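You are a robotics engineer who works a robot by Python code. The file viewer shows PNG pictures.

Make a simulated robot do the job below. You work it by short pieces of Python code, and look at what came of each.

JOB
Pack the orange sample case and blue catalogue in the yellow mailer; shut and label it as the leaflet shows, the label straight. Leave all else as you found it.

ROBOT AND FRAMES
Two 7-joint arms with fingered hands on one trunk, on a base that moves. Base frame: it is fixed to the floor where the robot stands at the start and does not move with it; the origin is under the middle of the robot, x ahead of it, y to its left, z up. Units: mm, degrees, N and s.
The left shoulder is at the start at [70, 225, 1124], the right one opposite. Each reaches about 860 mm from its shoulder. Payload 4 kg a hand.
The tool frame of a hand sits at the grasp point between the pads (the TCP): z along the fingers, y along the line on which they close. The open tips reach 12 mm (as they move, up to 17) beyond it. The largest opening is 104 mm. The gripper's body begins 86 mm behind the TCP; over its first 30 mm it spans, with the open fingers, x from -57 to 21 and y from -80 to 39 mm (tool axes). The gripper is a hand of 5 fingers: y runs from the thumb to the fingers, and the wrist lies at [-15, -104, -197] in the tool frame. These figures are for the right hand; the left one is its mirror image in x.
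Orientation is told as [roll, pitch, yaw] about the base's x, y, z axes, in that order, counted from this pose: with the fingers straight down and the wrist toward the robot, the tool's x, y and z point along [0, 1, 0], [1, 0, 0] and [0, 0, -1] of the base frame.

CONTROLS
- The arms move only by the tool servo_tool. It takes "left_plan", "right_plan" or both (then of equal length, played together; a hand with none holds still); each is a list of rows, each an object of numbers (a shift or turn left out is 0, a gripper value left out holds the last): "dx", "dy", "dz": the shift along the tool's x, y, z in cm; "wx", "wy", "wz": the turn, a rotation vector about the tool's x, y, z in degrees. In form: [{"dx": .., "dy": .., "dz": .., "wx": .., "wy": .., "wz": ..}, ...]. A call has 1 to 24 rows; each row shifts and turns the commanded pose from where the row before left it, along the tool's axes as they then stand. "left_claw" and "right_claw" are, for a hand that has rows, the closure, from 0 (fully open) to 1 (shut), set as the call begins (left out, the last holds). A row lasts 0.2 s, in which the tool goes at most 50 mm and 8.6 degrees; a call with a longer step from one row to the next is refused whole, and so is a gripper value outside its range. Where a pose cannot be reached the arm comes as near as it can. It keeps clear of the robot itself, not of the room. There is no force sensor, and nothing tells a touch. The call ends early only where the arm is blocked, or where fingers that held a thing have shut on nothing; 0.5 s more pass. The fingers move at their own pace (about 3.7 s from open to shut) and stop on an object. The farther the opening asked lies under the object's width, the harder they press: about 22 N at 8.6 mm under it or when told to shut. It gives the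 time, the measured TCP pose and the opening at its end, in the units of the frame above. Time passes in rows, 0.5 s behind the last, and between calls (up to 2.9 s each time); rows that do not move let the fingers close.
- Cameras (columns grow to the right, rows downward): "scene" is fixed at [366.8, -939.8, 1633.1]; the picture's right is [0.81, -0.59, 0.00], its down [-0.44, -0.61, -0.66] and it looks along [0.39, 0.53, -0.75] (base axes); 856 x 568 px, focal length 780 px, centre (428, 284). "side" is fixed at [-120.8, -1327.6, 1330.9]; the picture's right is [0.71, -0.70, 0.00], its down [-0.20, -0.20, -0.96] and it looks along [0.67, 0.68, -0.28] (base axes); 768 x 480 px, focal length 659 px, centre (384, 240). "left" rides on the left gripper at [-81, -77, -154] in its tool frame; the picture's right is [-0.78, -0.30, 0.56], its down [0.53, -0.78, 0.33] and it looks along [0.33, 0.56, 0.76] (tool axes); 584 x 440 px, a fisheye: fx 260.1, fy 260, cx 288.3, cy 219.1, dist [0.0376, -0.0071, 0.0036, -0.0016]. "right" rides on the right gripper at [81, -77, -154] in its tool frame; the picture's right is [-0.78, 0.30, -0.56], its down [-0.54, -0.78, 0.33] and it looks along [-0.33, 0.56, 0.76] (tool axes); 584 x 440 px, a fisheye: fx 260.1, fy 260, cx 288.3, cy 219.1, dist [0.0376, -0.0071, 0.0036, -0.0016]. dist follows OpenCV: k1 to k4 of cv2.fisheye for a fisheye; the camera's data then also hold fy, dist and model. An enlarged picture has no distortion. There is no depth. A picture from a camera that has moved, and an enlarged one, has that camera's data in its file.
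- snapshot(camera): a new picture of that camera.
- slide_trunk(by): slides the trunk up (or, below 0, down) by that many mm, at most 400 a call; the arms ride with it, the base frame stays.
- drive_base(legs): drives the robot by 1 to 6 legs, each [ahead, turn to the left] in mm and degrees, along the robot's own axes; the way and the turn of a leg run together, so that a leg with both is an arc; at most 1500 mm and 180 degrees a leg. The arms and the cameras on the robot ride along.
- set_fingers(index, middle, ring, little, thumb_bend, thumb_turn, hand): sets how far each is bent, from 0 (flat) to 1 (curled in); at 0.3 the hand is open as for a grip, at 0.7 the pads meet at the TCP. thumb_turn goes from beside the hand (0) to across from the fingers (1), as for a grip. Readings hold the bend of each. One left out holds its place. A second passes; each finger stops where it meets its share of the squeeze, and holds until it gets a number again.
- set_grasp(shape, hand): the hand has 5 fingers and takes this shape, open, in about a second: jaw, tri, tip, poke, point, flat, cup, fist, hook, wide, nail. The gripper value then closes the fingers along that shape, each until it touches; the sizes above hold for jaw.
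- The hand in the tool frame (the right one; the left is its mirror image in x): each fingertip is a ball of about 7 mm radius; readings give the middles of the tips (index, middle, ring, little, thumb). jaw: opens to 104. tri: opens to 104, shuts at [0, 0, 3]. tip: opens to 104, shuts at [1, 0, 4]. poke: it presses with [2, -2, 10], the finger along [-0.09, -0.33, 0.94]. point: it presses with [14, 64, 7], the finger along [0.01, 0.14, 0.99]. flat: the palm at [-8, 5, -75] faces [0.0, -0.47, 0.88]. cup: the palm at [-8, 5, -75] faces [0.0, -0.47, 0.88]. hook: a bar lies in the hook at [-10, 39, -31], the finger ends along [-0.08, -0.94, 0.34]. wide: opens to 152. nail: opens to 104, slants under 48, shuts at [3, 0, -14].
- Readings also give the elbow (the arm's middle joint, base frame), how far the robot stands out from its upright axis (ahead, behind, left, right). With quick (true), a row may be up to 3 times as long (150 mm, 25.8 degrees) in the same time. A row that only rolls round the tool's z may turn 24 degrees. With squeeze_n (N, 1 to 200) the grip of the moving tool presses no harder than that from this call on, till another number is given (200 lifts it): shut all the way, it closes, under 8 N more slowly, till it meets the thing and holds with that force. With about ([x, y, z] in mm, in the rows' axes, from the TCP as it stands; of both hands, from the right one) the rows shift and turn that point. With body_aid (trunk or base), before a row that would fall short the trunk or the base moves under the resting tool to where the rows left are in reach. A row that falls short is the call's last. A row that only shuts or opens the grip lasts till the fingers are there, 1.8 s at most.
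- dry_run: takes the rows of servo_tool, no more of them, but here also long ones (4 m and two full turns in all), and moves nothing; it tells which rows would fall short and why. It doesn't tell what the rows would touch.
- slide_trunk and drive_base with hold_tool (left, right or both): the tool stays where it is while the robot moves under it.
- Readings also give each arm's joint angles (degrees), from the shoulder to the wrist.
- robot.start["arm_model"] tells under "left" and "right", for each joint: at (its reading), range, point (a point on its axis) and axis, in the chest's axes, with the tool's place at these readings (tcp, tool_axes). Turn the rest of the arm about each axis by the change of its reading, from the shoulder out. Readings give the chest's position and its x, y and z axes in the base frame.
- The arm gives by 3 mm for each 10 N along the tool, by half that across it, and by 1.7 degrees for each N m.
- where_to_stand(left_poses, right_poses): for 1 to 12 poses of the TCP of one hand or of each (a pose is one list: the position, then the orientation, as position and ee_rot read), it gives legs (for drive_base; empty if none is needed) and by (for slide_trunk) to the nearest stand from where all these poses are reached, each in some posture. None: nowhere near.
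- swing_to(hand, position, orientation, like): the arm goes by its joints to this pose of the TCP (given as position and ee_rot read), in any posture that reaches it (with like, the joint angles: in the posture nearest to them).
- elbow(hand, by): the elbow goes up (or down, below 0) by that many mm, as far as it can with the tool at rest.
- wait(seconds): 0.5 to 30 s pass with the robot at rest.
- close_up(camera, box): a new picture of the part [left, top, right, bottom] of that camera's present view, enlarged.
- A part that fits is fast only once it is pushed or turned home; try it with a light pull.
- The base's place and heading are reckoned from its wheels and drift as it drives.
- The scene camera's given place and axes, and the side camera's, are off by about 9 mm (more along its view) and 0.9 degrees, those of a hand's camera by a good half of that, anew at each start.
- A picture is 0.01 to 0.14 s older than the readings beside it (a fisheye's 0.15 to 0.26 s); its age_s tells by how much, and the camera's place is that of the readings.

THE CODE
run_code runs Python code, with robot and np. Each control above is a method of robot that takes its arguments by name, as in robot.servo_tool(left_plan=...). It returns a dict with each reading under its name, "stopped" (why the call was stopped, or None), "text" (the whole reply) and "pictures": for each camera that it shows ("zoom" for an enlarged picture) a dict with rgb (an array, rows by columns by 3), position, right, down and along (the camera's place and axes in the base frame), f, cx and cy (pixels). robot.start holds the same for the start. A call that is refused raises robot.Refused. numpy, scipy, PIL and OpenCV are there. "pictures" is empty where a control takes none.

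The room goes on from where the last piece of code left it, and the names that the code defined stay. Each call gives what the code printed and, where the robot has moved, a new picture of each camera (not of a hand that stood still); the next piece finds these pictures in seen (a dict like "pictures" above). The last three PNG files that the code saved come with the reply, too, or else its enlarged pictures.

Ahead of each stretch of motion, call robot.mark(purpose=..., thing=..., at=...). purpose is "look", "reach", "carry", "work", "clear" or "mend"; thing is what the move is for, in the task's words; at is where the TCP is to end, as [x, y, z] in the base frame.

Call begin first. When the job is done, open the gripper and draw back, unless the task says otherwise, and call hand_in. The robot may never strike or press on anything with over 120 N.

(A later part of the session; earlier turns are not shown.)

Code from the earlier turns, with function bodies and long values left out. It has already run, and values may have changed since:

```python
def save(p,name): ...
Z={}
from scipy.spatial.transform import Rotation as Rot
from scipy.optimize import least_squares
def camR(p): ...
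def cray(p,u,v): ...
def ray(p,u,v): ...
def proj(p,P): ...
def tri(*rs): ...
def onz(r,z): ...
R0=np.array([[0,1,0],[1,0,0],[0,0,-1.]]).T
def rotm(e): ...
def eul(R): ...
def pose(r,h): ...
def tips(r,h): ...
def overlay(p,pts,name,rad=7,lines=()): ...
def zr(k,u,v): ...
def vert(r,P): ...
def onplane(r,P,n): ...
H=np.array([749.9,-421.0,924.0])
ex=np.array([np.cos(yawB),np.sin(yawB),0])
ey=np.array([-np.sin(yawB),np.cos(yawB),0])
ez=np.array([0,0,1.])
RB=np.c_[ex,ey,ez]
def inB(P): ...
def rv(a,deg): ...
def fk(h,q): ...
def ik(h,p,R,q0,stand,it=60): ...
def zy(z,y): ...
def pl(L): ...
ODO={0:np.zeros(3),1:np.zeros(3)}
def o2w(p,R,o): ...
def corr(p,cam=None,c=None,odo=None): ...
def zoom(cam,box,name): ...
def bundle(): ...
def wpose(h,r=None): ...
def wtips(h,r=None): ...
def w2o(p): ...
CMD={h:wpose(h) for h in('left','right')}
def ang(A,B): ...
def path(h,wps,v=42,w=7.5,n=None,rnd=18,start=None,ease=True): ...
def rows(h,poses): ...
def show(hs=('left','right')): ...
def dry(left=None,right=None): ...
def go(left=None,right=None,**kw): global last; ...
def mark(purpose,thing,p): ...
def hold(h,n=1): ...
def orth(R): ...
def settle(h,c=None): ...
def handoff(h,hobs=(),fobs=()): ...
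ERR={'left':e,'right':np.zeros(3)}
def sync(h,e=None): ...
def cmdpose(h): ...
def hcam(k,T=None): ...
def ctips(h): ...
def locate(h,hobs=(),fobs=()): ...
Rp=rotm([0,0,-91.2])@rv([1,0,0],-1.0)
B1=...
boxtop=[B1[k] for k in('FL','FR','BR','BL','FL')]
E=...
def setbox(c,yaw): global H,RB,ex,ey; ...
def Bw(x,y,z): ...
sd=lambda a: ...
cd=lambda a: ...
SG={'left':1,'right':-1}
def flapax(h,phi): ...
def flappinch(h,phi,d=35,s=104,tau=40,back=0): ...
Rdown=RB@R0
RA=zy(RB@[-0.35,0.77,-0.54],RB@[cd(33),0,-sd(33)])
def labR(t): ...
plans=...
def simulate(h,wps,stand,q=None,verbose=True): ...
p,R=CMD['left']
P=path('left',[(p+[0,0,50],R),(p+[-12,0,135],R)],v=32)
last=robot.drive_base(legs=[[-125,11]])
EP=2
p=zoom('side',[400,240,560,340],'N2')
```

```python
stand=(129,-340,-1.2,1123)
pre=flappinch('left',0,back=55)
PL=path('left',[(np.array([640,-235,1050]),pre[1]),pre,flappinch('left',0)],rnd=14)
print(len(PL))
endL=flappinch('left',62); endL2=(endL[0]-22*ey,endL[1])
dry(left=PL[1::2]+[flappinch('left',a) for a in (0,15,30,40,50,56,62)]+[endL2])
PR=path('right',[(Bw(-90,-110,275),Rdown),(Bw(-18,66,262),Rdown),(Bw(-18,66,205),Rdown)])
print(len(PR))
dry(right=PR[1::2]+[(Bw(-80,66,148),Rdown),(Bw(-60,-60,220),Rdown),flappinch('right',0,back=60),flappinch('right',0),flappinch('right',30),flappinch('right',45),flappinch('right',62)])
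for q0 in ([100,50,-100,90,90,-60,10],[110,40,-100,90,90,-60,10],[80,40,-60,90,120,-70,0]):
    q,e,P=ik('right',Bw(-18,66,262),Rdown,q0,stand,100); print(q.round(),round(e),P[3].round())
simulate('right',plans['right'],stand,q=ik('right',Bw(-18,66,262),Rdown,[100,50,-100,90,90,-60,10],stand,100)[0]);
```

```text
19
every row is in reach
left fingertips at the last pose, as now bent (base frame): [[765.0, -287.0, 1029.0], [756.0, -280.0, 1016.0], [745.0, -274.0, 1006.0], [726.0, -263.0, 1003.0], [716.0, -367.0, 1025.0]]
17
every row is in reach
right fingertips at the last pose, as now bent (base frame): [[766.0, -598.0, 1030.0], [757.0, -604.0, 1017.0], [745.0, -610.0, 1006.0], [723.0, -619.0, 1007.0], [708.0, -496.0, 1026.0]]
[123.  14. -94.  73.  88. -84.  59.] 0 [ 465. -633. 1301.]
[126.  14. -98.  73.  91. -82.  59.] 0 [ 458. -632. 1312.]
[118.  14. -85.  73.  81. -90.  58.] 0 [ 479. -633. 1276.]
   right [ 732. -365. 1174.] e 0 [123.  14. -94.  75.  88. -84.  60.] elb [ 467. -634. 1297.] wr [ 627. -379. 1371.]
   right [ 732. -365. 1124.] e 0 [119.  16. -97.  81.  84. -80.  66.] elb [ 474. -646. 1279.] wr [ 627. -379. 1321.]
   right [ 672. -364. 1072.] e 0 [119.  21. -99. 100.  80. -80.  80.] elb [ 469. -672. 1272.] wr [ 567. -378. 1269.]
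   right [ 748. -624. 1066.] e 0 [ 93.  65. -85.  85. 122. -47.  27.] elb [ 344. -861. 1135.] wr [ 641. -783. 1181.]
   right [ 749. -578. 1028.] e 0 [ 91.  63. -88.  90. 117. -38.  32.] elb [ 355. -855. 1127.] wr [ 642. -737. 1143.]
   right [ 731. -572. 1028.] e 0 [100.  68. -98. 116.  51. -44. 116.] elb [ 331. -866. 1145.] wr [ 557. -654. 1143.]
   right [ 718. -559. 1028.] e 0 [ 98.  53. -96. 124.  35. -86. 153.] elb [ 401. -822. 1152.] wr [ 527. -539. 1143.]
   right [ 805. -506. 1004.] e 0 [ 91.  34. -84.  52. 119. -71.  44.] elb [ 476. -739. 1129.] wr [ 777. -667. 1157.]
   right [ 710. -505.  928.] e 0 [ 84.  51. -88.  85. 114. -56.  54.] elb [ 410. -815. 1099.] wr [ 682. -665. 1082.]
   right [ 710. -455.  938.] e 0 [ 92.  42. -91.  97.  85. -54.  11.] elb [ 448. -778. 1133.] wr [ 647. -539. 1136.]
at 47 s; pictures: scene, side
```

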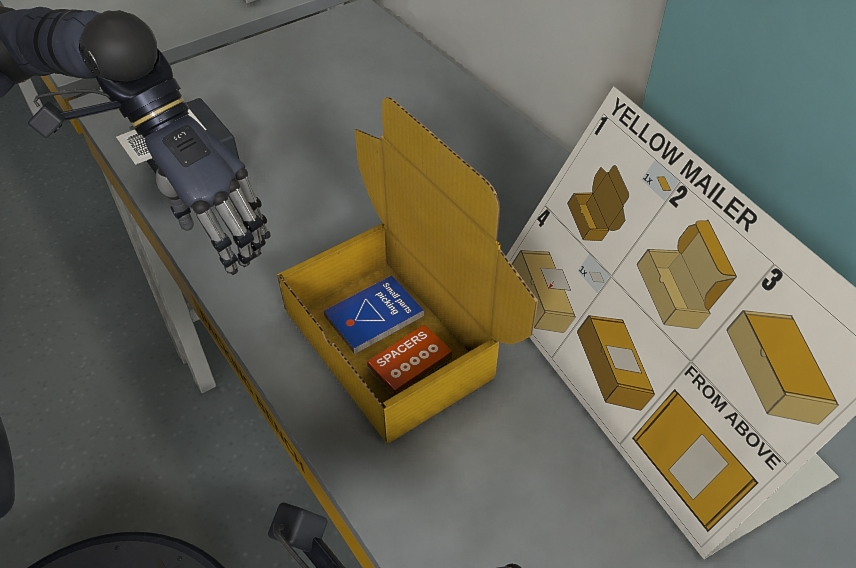

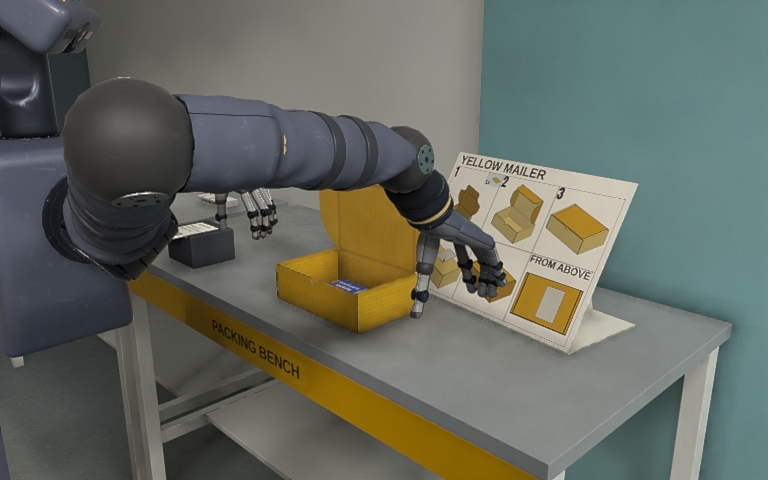

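```python
pre=flappinch('left',0,back=72)
PL=path('left',[(np.array([640,-228,1060]),pre[1]),pre,flappinch('left',0,d=33)],rnd=12,n=21)
PR=path('right',[(Bw(-90,-110,270),Rdown),(Bw(-12,60,258),Rdown),(Bw(-12,60,205),Rdown)],n=21,rnd=14)
mark('reach','yellow mailer flaps',PL[-1][0]); go(left=PL,right=PR,left_claw=0.62,right_claw=0.62)
def lidlines(al=90,ps=0,pl=0,pr=0):
    s=-ex*cd(al)+ez*sd(al); n=-ex*sd(al)-ez*cd(al)
    L=[[H+ey*107,H+ey*107+s*149.5,H-ey*107+s*149.5,H-ey*107]]
    t=s*cd(ps)+n*sd(ps); L.append([H+s*149.5+ey*v+t*k for v,k in[(103,0),(103,43),(95,58),(80,64),(-80,64),(-95,58),(-103,43),(-103,0)]])
    for sg,ph in((1,pl),(-1,pr)):
        e=sg*ey*cd(ph)+n*sd(ph); L.append([H+sg*107*ey+e*d+s*k for d,k in[(0,142),(62,120),(62,65),(46,36),(28,14),(10,3),(0,2)]])
    L.append([Bw(1,119,.7),Bw(-153.5,118.5,.7),Bw(-153.5,-118.5,.7),Bw(1,-119,.7)])
    return L
p=zoom('scene',[290,20,560,350],'a1'); overlay(corr(p),np.vstack([ctips('left'),ctips('right')]),'a1',lines=lidlines())
p=zoom('left',[190,110,450,370],'a2'); overlay(hcam('a2'),ctips('left'),'a2',lines=lidlines())
p=zoom('right',[130,110,390,370],'a3'); overlay(hcam('a3'),ctips('right'),'a3',lines=lidlines());
```

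```text
t 53.7 chest [145.7, -330.4, 1124.9]
left at [ 752.6 -292.5 1025.6] [-49.9  -0.1  -1. ] err [-0.4  3.2 -1.9] 0.2 open 39.9 q [ 72.  43. -62.  99.  72. -48.  71.] elbow [463.7, 101.8, 1053.0]
   tips [[778.1, -299.3, 1028.3], [779.5, -289.1, 1014.3], [779.6, -276.2, 1005.1], [782.4, -256.8, 1000.7], [725.6, -293.9, 1023.8]] [0.55, 0.55, 0.55, 0.55, 0.54, 1.0]
right at [ 739.7 -373.1 1130.7] [-0.   0.1 -0.7] err [-0.   2.3  2.2] 0.3 open 40.3 q [110.  17. -82.  80.  73. -90.  61.] elbow [511.1, -635.8, 1234.0]
   tips [[767.1, -366.9, 1126.4], [767.1, -384.4, 1126.9], [767.4, -400.0, 1130.6], [769.0, -417.0, 1142.7], [711.7, -372.5, 1127.7]] [0.55, 0.55, 0.54, 0.54, 0.54, 1.0]
at 54 s; pictures: scene, right, left, side, a1.png, a2.png, a3.png
```

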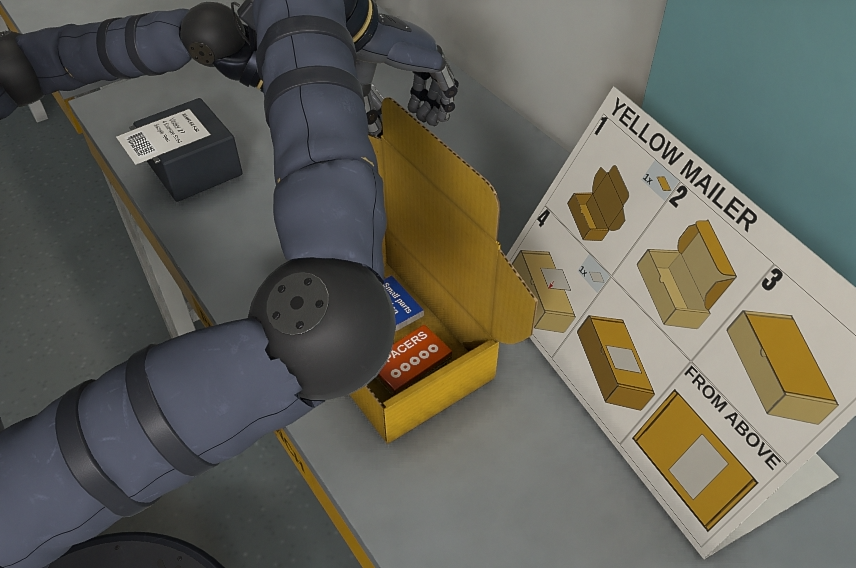

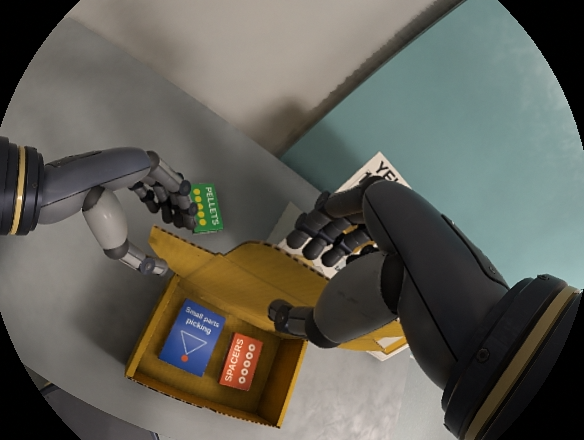

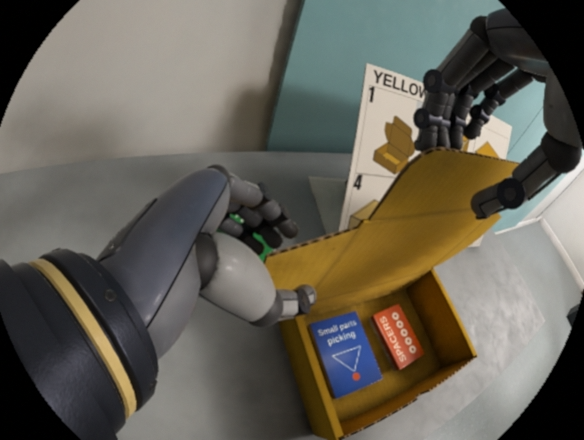

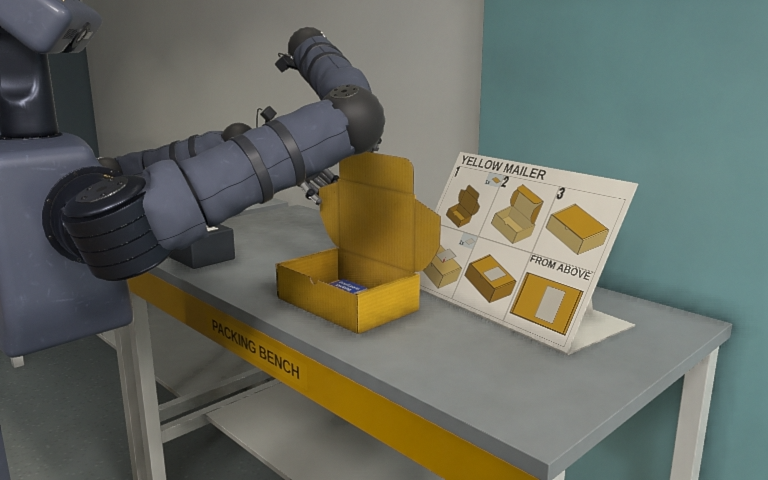

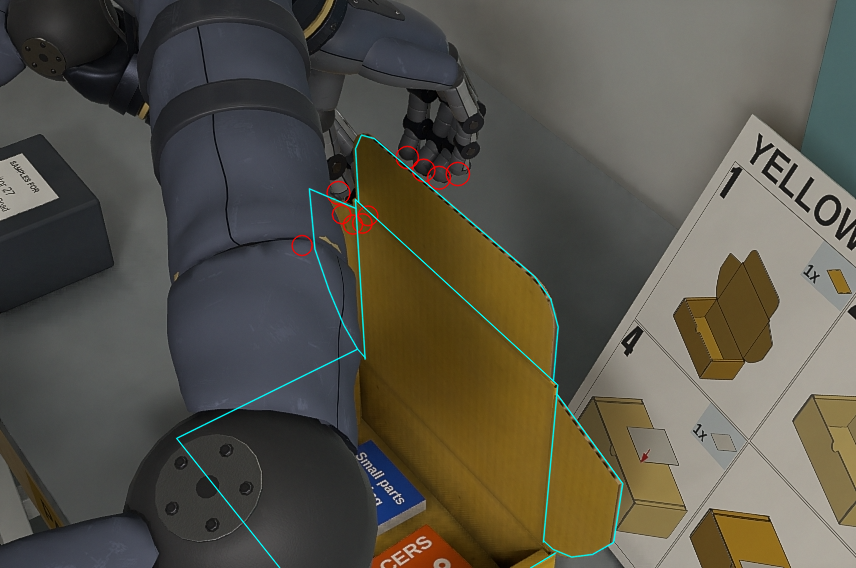

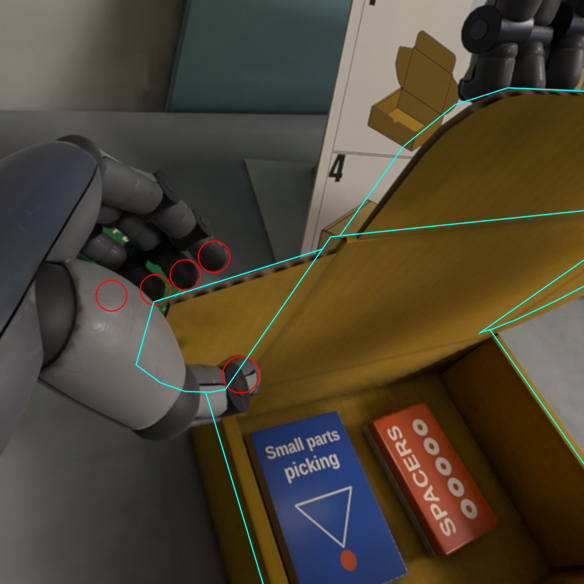

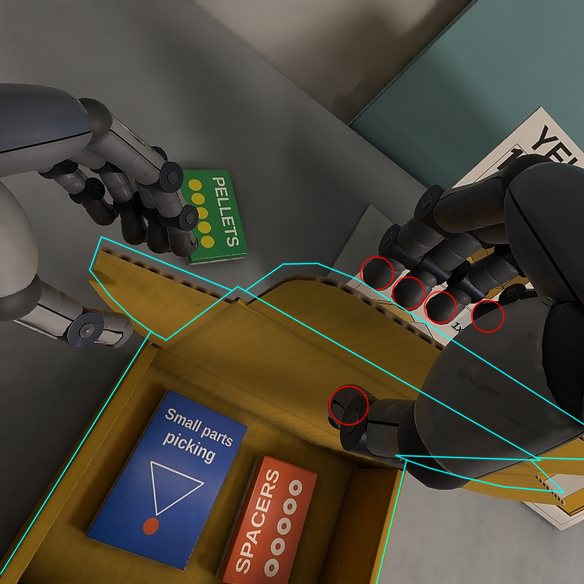

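```python
def full(h,name):
    p=dict(seen[h]); p['cam']=h; p['ep']=EP; Z[name]=p
full('left','fl'); full('right','fr')
locate('left',[(Bw(0,107,149.5),'a2',345,237),(Bw(0,169,120),'a2',168,303),(Bw(1,119,.7),'a2',193,425),(Bw(-153.5,-118.5,.7),'fl',477,358)])
locate('right',[(Bw(0,107,149.5),'a3',235,297),(Bw(0,169,120),'a3',100,251),(Bw(1,119,.7),'a3',148,340),(Bw(-153.5,118.5,.7),'fr',125,376),(Bw(-153.5,-118.5,.7),'fr',283,427)],[(0,'a1',409,153),(2,'a1',440,174),(3,'a1',460,170)])
for h in CMD: print(h,inB(ctips(h)))
overlay(hcam('a2'),np.vstack([ctips('left'),ctips('right')]),'a2',lines=lidlines());overlay(hcam('a3'),np.vstack([ctips('left'),ctips('right')]),'a3',lines=lidlines());
```

```text
true-cmd [ 8.3 -4.2 -5.9] res [3.7, 7.4, 13.1, 5.1]
true-cmd [ 4.4  2.5 -0.4] res [1.4, 2.2, 2.2, 2.1, 3.0, 0.7, 1.2, 0.5]
left [[ 34.1 129.5 100.8]
 [ 35.3 139.7  86.8]
 [ 35.1 152.6  77.5]
 [ 37.6 172.   73.1]
 [-18.5 134.   96.4]]
right [[ 19.6  69.1 200.3]
 [ 19.8  51.6 200.8]
 [ 20.3  36.  204.5]
 [ 22.1  19.1 216.7]
 [-35.7  62.9 201.6]]
at 54 s; pictures: a2.png, a3.png
```

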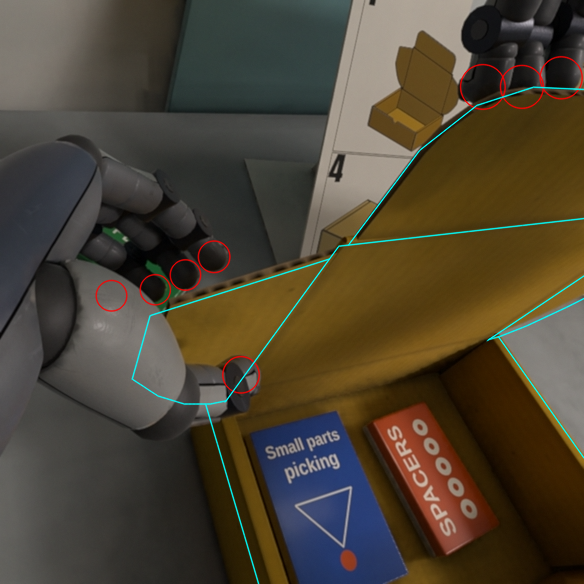

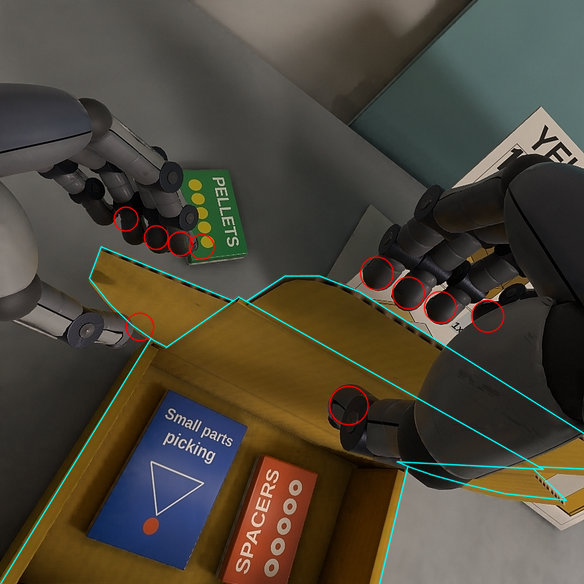

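```python
ERW={h:np.zeros(3) for h in CMD}
def tpose(h): return CMD[h][0]+ERR[h],Rot.from_rotvec(np.radians(ERW[h])).as_matrix()@CMD[h][1]
_hc=hcam
def hcam(k,T=None): return _hc(k,T or tpose(Z[k]['cam']))
def ctips(h): p,R=tpose(h); return p+np.array(last[h+'_fingertips'])@R.T
def anyray(k,u,v): return ray(hcam(k),u,v) if Z[k]['cam'] in CMD else zr(k,u,v)
def locate(h,hobs=(),fobs=()):
    F=[(i,anyray(k,u,v)) for i,k,u,v in fobs]
    def res(x):
        ERR[h]=x[:3].copy();ERW[h]=x[3:].copy(); r=[]
        for P,k,u,v in hobs: o,d=ray(hcam(k),u,v); w=P-o; r+=list(w-d*(w@d))
        T=ctips(h)
        for i,(o,d) in F: w=T[i]-o; r+=list(w-d*(w@d))
        return np.r_[r,x[:3]/5,x[3:]/.6]
    s=least_squares(res,np.zeros(6)); r=res(s.x); print(h,'true-cmd',s.x[:3],s.x[3:].round(2).tolist(),np.linalg.norm(r[:-6].reshape(-1,3),axis=1))
locate('right',[(Bw(0,107,149.5),'a3',235,297),(Bw(0,169,120),'a3',100,251),(Bw(1,119,.7),'a3',148,340),(Bw(-153.5,118.5,.7),'fr',125,376),(Bw(-153.5,-118.5,.7),'fr',283,427)],[(0,'a1',409,153),(2,'a1',440,174),(3,'a1',460,170)])
locate('left',[(Bw(0,107,149.5),'a2',345,237),(Bw(0,169,120),'a2',168,303),(Bw(1,119,.7),'a2',222,418),(Bw(-153.5,-118.5,.7),'fl',477,358)],[(4,'a3',120,329)])
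for h in CMD: print(h,inB(ctips(h)))
def ov(k,**kw): overlay(hcam(k) if Z[k]['cam'] in CMD else corr(Z[k]),np.vstack([ctips('left'),ctips('right')]),k,lines=lidlines(**kw))
ov('a2');ov('a3')
```

```text
right true-cmd [3.1 1.4 1. ] [0.28, -0.39, -0.38] [0.8 2.1 1.2 3.  1.6 0.5 0.9 0.2]
left true-cmd [ 4.9  4.3 -0.2] [-1.33, -2.5, -0.6] [1.5 2.1 8.  2.6 3.2]
left [[ 30.4 137.8 107.8]
 [ 32.3 147.6  93.6]
 [ 32.6 160.3  84. ]
 [ 35.5 179.7  79.3]
 [-21.9 142.7 100.9]]
right [[ 18.5  67.8 201.9]
 [ 18.5  50.3 202.3]
 [ 18.9  34.6 205.9]
 [ 20.5  17.7 218. ]
 [-36.9  61.9 202.8]]
at 54 s; pictures: a2.png, a3.png
```

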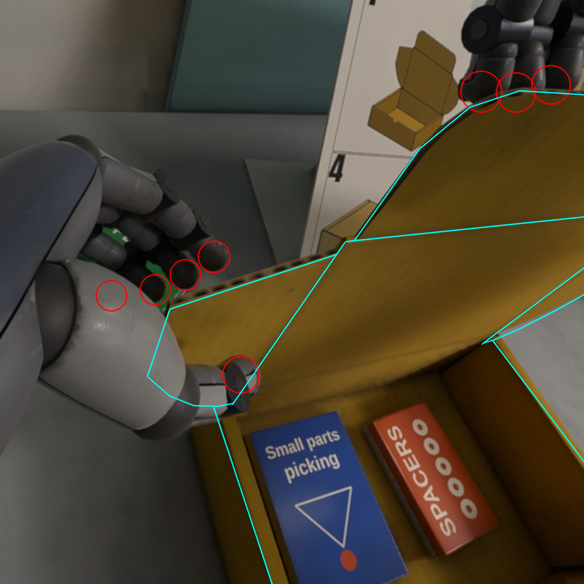

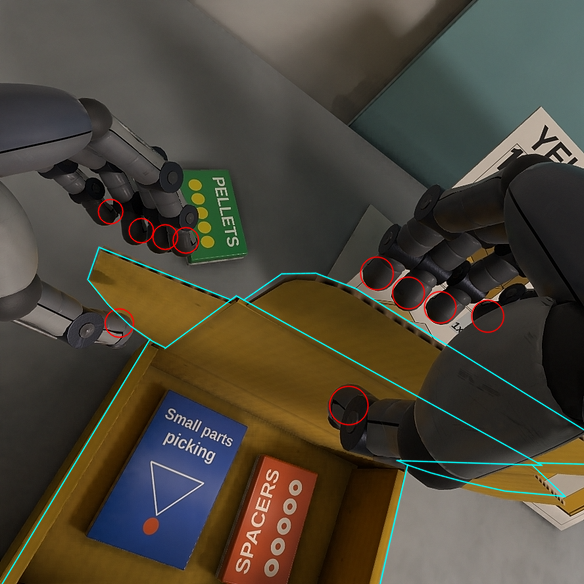

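```python
locate('left',[(Bw(0,107,149.5),'a2',345,237),(Bw(0,169,120),'a2',168,303),(Bw(1,119,-71),'a2',193,425),(Bw(-153.5,-118.5,.7),'fl',477,358),(Bw(1,-119,.7),'a2',493,332)],[(4,'a3',120,329)])
print(inB(ctips('left'))); ov('a2');ov('a3')
```

```text
left true-cmd [ 1.4  4.8 -0.3] [0.05, 0.5, 0.68] [0.9 0.6 3.5 1.5 2.7 2.1]
[[ 27.1 138.7 106.2]
 [ 28.1 148.9  92.1]
 [ 27.6 161.8  82.9]
 [ 29.9 181.3  78.4]
 [-25.6 142.5 102.2]]
at 54 s; pictures: a2.png, a3.png
```

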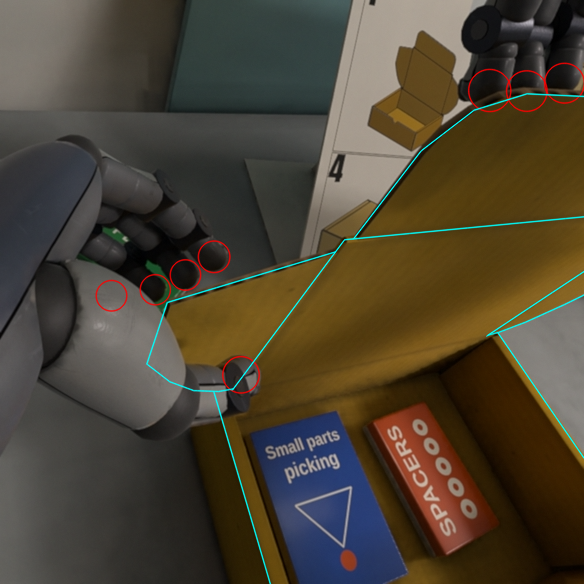

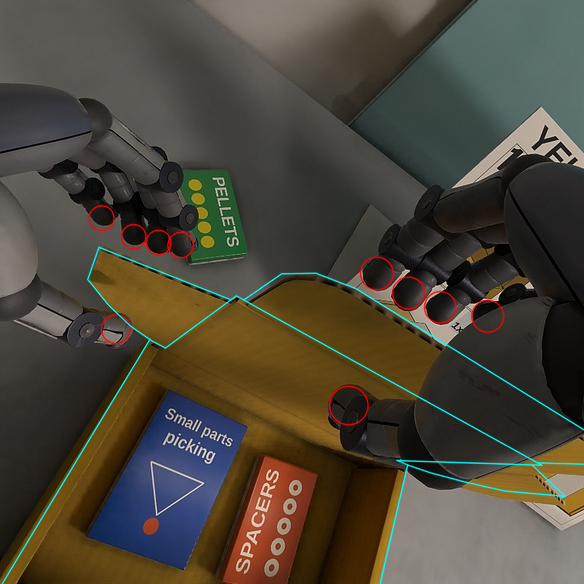

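```python
ERR['left']=np.array([1.5,3.2,0]); ERW['left']=np.zeros(3)
def T2C(h,pose): return (pose[0]-ERR[h],pose[1])
P=path('left',[T2C('left',flappinch('left',0,d=32))],n=2)
mark('reach','yellow mailer dust flap',P[-1][0]); go(left=P+[P[-1]],left_claw=1.0,squeeze_n=22)
print(last['left_fingertips'])
def tuckpush(ps,gap=0):
    n=55-10*ps/105; t=ez*cd(ps)-ex*sd(ps); no=ex*cd(ps)+ez*sd(ps)
    return (Bw(0,62,149.5)+n*t+(9+gap)*no-Rdown@[0,27.5,4]-ERR['right'],Rdown)
P=[tuckpush(0,4)]+[tuckpush(a) for a in (3,12,22,32,42,50)]
mark('work','yellow mailer tuck flap',P[-1][0]); go(right=P)
zoom('side',[260,130,460,340],'a1'); zoom('left',[190,110,490,410],'a2'); zoom('right',[100,130,400,430],'a3')
for k in('a1','a2','a3'): ov(k,ps=50)
```

```text
t 54.8 chest [145.6, -330.3, 1124.9]
left at [ 750.5 -297.8 1027.4] [-49.9  -0.1  -1. ] err [-1.   2.  -0.1] 0.2 open 17.7 q [ 72.  43. -63.  99.  71. -48.  72.] elbow [469.4, 102.5, 1055.4]
   tips [[764.5, -304.9, 1029.8], [765.3, -294.0, 1016.7], [765.9, -280.0, 1006.7], [767.0, -261.2, 1002.5], [732.4, -299.7, 1025.4]] [0.65, 0.65, 0.64, 0.65, 0.62, 1.0]
[[-6.2, 14.2, 3.7], [10.8, 14.8, 3.8], [27.5, 15.1, -0.5], [42.8, 15.9, -12.2], [0.1, -18.0, 2.9]]
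t 57.0 chest [145.2, -330.5, 1124.9]
right at [ 689.8 -375.1 1116.7] [ 0.1 -0.2 -0.9] err [ 1.3 -1.   1.5] 0.2 open 40.2 q [109.  21. -81.  94.  73. -93.  70.] elbow [501.8, -663.7, 1229.3]
   tips [[717.4, -370.0, 1113.2], [717.2, -386.5, 1113.0], [717.4, -402.1, 1116.7], [718.9, -419.0, 1128.8], [661.8, -374.3, 1113.6]] [0.54, 0.55, 0.54, 0.54, 0.54, 1.0]
at 57 s; pictures: scene, right, left, side, a1.png, a2.png, a3.png
```

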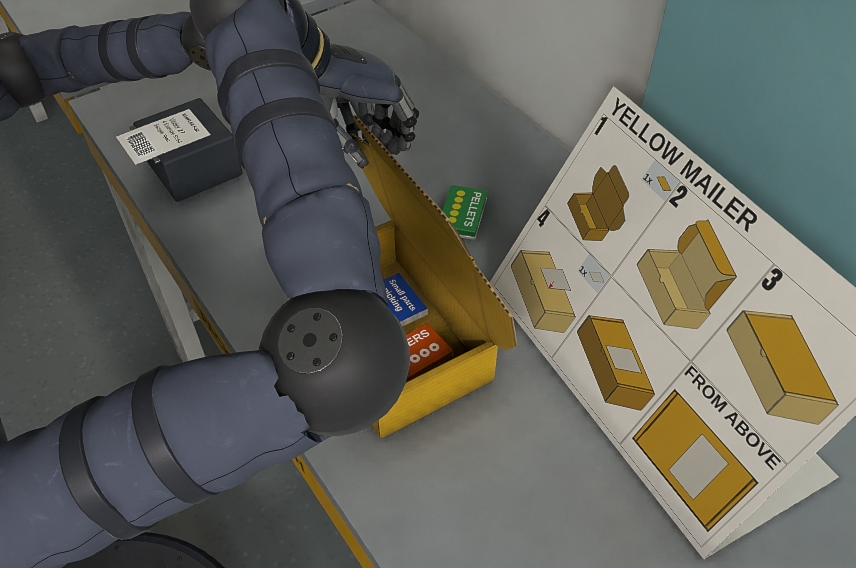

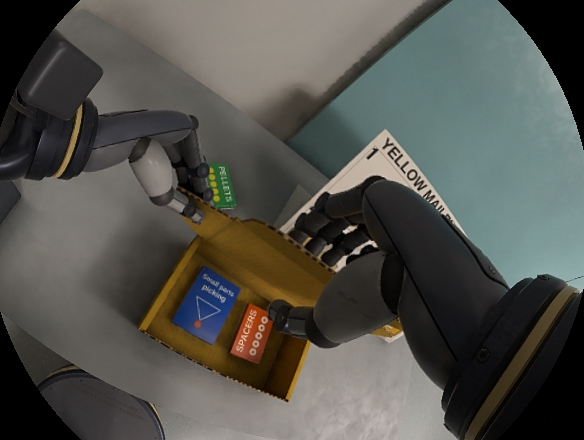

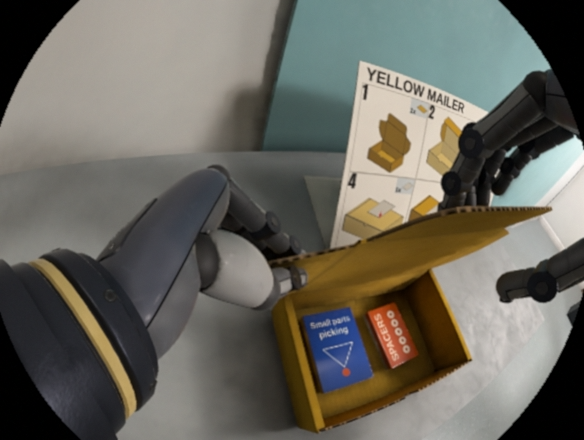

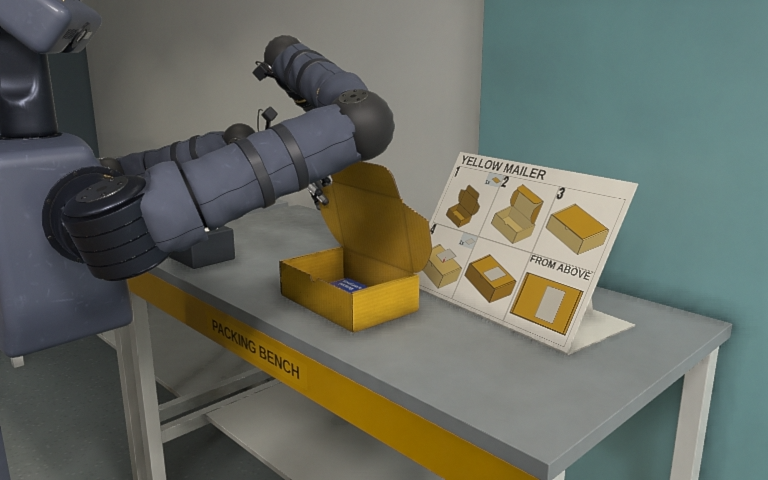

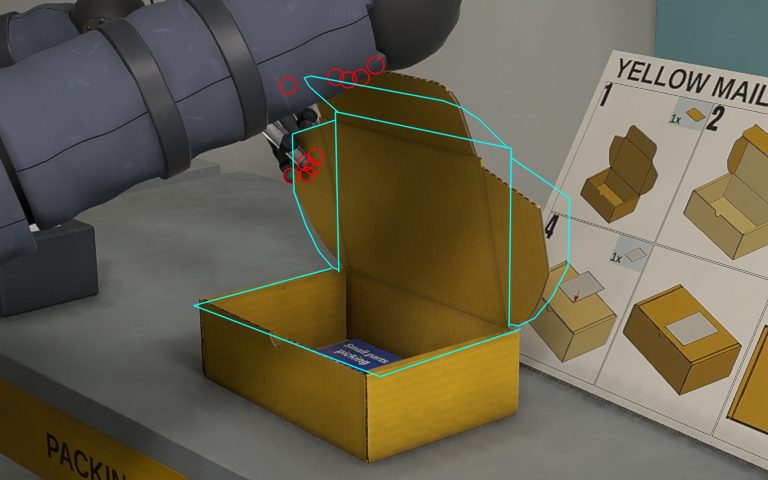

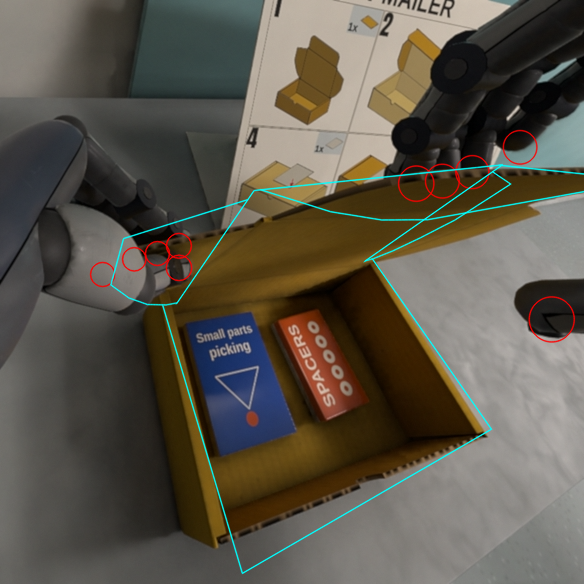

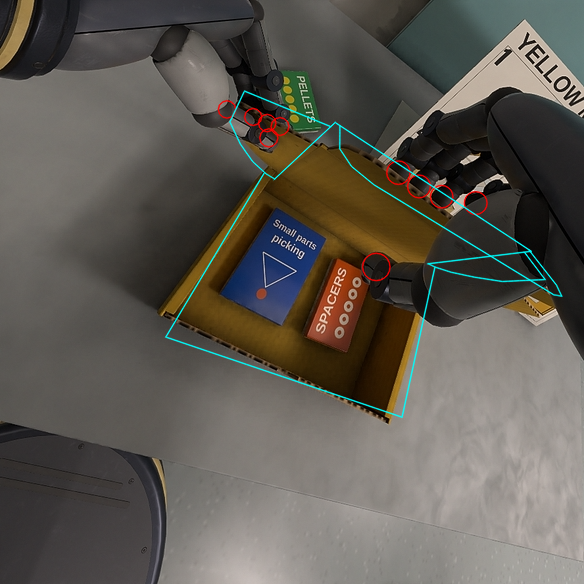

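```python
BX=dict(x=H[0],y=H[1],yaw=-0.9,al=90.,ps=0.,pl=0.,pr=0.)
def bpt(B,spec):
    Q=rv([0,0,1],B['yaw']); X,Y=Q[:,0],Q[:,1]; O=np.array([B['x'],B['y'],923.5])
    s=-X*cd(B['al'])+ez*sd(B['al']); n=-X*sd(B['al'])-ez*cd(B['al'])
    if isinstance(spec,str): spec={'FL':('box',-153.5,118.5,.7),'FR':('box',-153.5,-118.5,.7),'BR':('box',.3,-119,.7),'BL':('box',.3,119,.7),'FRb':('box',-153.5,-118.5,-71),'FLb':('box',-153.5,118,-71),'BRb':('box',.3,-119,-71),'TL':('lid',106.5,149.5),'TR':('lid',-106.5,149.5),'LC':('L',62,120),'RC':('R',62,120)}[spec]
    k=spec[0]
    if k=='box': return O+Q@np.array(spec[1:],float)
    if k=='lid': return O+Y*spec[1]+s*spec[2]
    if k=='tuck': return O+Y*spec[1]+s*149.5+(s*cd(B['ps'])+n*sd(B['ps']))*spec[2]
    sg,ph=(1,B['pl']) if k=='L' else (-1,B['pr'])
    return O+sg*107*Y+(sg*Y*cd(ph)+n*sd(ph))*spec[1]+s*spec[2]
TE=[('tuck',80,64),('tuck',-80,64)]
def fitbox(O,free=None):
    free=free or list(BX); RS=[anyray(*o[1:]) for o in O]; x0=np.array([BX[k] for k in free])
    def res(x):
        B={**BX,**dict(zip(free,x))}; r=[]
        for o,(c,d) in zip(O,RS):
            if isinstance(o[0],list):
                a,b=bpt(B,o[0][0]),bpt(B,o[0][1]); n=np.cross(b-a,d); r+=[(a-c)@n/np.linalg.norm(n),0,0]
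            else: w=bpt(B,o[0])-c; r+=list(w-d*(w@d))
        return np.r_[r,(x-x0)*.01]
    s=least_squares(res,x0); BX.update(dict(zip(free,s.x))); setbox([BX['x'],BX['y'],923.5],BX['yaw'])
    print({k:round(float(v),1) for k,v in BX.items()},np.linalg.norm(s.fun[:-len(free)].reshape(-1,3),axis=1))
def ov(k,tips=True): overlay(hcam(k) if Z[k]['cam'] in CMD else corr(Z[k]),np.vstack([ctips('left'),ctips('right')]) if tips else [],k,lines=lidlines(BX['al'],BX['ps'],BX['pl'],BX['pr']))
fitbox([('FL','a1',199,298),('FR','a1',367,374),('BR','a1',520,329),('FRb','a1',369,461),('TR','a1',481,158),('RC','a1',545,208),('LC','a1',293,133),
('FL','a3',160,314),('FR','a3',390,422),('TL','a3',328,128),('FL','a2',216,547),('FR','a2',487,436),('TR','a2',539,211),(TE,'a2',420,176),(TE,'a2',520,174),(TE,'a1',410,75)])
show(['left']); print(last['left_fingertips']); print(inB(ctips('left')),inB(ctips('right')))
ov('a1'); zoom('right',[150,150,270,270],'a4'); zoom('left',[240,220,360,330],'a5');
```

```text
{'x': 755.6, 'y': -437.1, 'yaw': -5.6, 'al': 79.3, 'ps': 12.1, 'pl': -4.8, 'pr': -2.8} [1.2 1.5 3.  1.9 0.9 1.8 1.6 3.1 2.7 7.7 0.9 2.8 6.3 0.4 0.1 0.7]
left at [ 750.  -300.2 1026.2] [-49.9  -0.5  -1.4] err [-1.4 -0.4 -1.3] 0.7 open 0.0 q [ 72.  43. -63.  99.  71. -48.  72.] elbow [472.1, 100.2, 1056.0]
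   tips [[749.1, -304.2, 1026.6], [752.7, -295.1, 1014.8], [756.4, -283.6, 1005.1], [752.6, -264.1, 1001.1], [738.3, -301.7, 1021.8]] [0.71, 0.71, 0.7, 0.72, 0.68, 1.0]
[[-2.9, -0.8, 2.8], [12.1, 2.4, 3.4], [27.0, 5.8, 0.8], [42.5, 1.5, -11.5], [2.2, -11.7, 4.1]]
[[-16.8 135.5 104.4]
 [-14.3 144.9  92.5]
 [-11.9 156.7  82.8]
 [-17.7 175.7  78.8]
 [-27.8 136.9  99.7]] [[-43.   65.5 189.3]
 [-41.7  49.  189. ]
 [-40.1  33.5 192.6]
 [-37.1  16.7 204.8]
 [-97.9  56.2 189.5]]
at 57 s; pictures: a1.png, a4.png, a5.png
```

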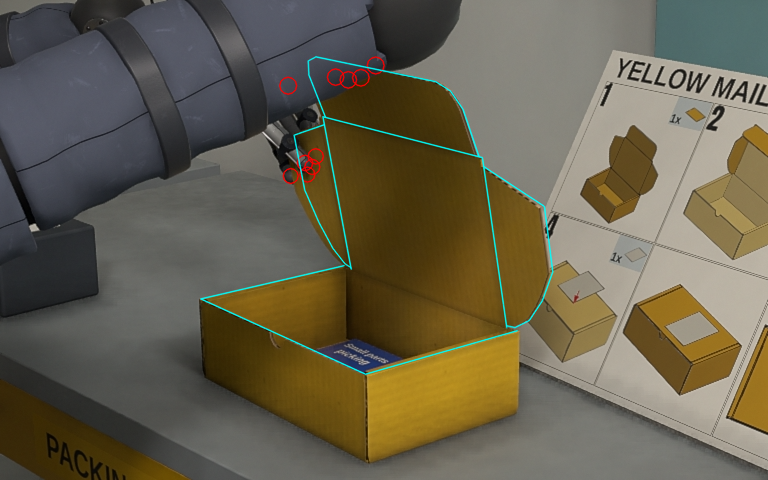

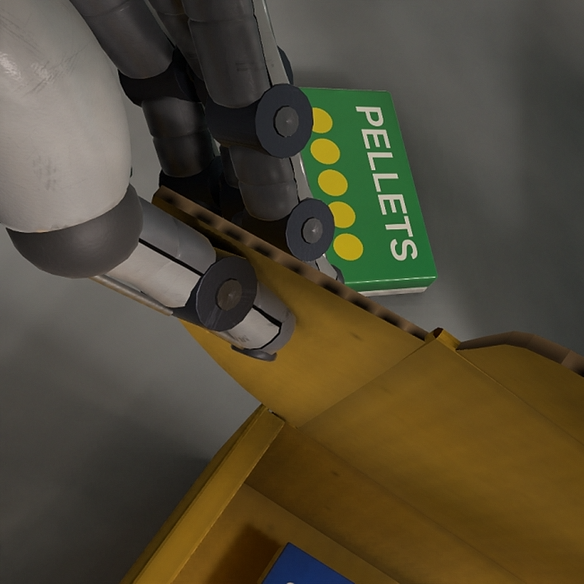

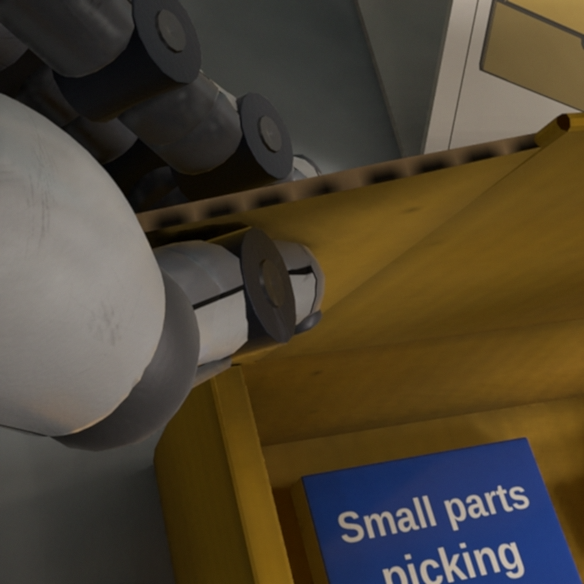

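```python
print(tri(anyray('a1',199,298),anyray('a3',160,314),anyray('a2',216,547)),tri(anyray('a1',367,374),anyray('a3',390,422),anyray('a2',487,436)))
print(tri(anyray('a1',345,266),anyray('a4',264,404),anyray('a5',211,367)))
zoom('side',[265,230,435,340],'b1'); zoom('right',[120,220,330,420],'b2'); zoom('scene',[340,220,540,450],'b3')
for k in('b1','b2','b3'): ov(k,False)
```

```text
(array([ 612.9, -303.6,  924.8]), [0.5, 1.5, 1.0]) (array([ 591.3, -541.4,  924. ]), [0.7, 3.1, 2.4])
(array([ 765.9, -318.9,  922.5]), [2.9, 2.6, 0.6])
at 57 s; pictures: b1.png, b2.png, b3.png
```

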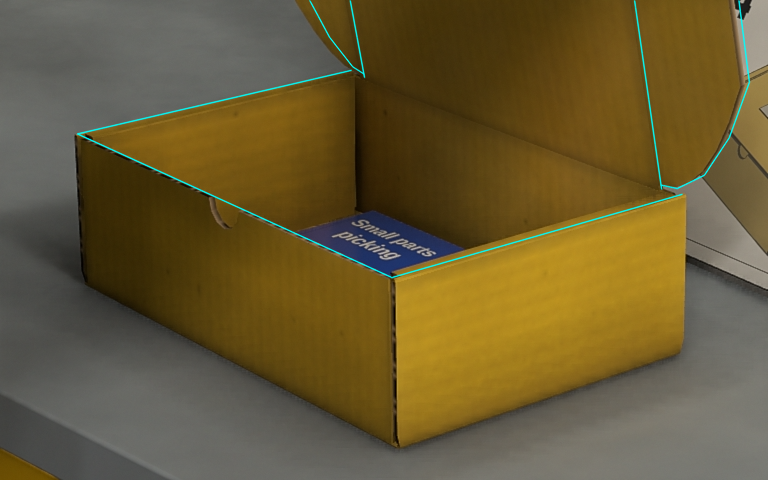

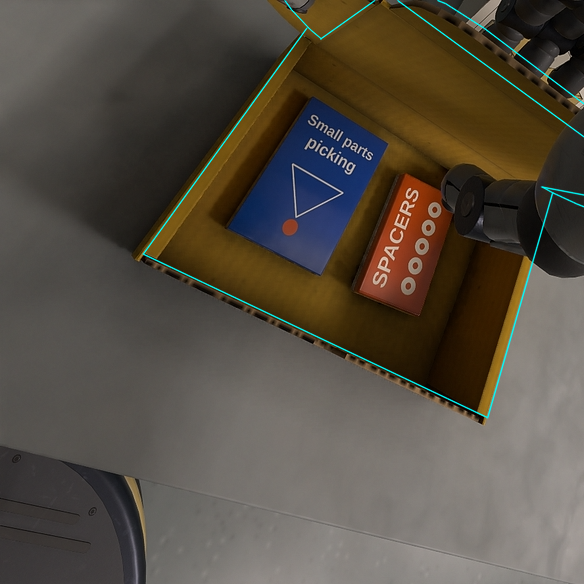

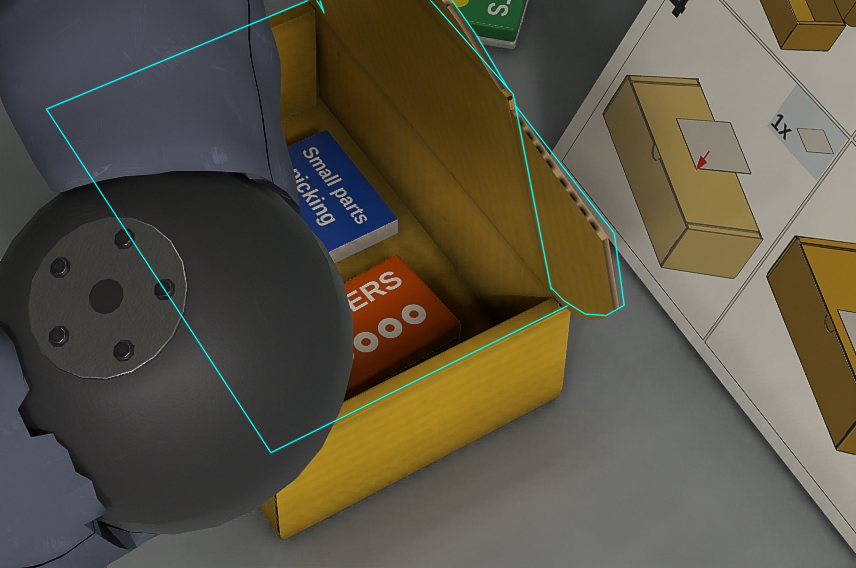

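```python
def lidax(al): return -ex*cd(al)+ez*sd(al), -ex*sd(al)-ez*cd(al)
def tuckax(al,ps): s,n=lidax(al); return s*cd(ps)+n*sd(ps), -n*cd(ps)+s*sd(ps)
def tuckpinch(al,ps,psh,v=60,n=45):
    t,no=tuckax(al,psh); R=zy(-t,no)
    return H+lidax(al)[0]*149.5+ey*v+n*tuckax(al,ps)[0]-3.5*R[:,2],R
def flapax(h,phi,al):
    s,n=lidax(al); g=SG[h]; return g*ey*cd(phi)+n*sd(phi), -n*cd(phi)+g*ey*sd(phi), s
def flappinch(h,phi,al,d=32,s=104,tau=40,back=0,phih=None):
    e,n,u=flapax(h,phi if phih is None else phih,al); R=zy(-e*cd(tau)-u*sd(tau),n)
    return H+SG[h]*107*ey+s*u+d*flapax(h,phi,al)[0]-back*R[:,2],R
T=ctips('right'); ball=(T[0]*2+T[1])/3
t,no=tuckax(79,14); Rn=zy(-t,no); tgt=(ball-Rn@[0,8,4]-ERR['right'],Rn)
P=path('right',[tgt],n=8,ease=False)
roll=[T2C('right',tuckpinch(79+8*k,16+90*k,14+66*k)) for k in np.linspace(0,1,12)[1:]]
dry(right=P+roll)
mark('reach','yellow mailer tuck flap',P[-1][0]); go(right=P,right_claw=1.0,squeeze_n=22)
print(last['right_fingertips'])
zoom('side',[260,130,460,340],'a1'); zoom('left',[250,140,560,450-10],'a2'); zoom('scene',[320,90,560,360],'a3')
for k in('a1','a2','a3'): ov(k)
```

```text
every row is in reach
right fingertips at the last pose, as now bent (base frame): [[728.0, -359.0, 1085.0], [727.0, -376.0, 1084.0], [721.0, -391.0, 1085.0], [708.0, -406.0, 1089.0], [720.0, -364.0, 1029.0]]
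t 59.1 chest [144.4, -330.3, 1125.2]
right at [ 707.1 -371.6 1111.6] [ -0.2 -25.   -5.3] err [ 0.   2.1 -0.4] 0.3 open 26.0 q [109.  22. -89. 109.  48. -92.  88.] elbow [502.9, -669.4, 1228.1]
   tips [[734.0, -368.6, 1119.9], [734.1, -385.2, 1120.2], [727.3, -402.2, 1121.8], [720.7, -415.8, 1132.4], [699.2, -371.4, 1104.7]] [0.53, 0.54, 0.57, 0.58, 0.68, 1.0]
[[5.5, 27.5, 3.6], [-11.0, 29.1, 4.1], [-28.6, 25.1, 0.5], [-42.8, 24.7, -11.3], [-0.5, -10.1, 2.9]]
at 60 s; pictures: scene, right, side, a1.png, a2.png, a3.png
```

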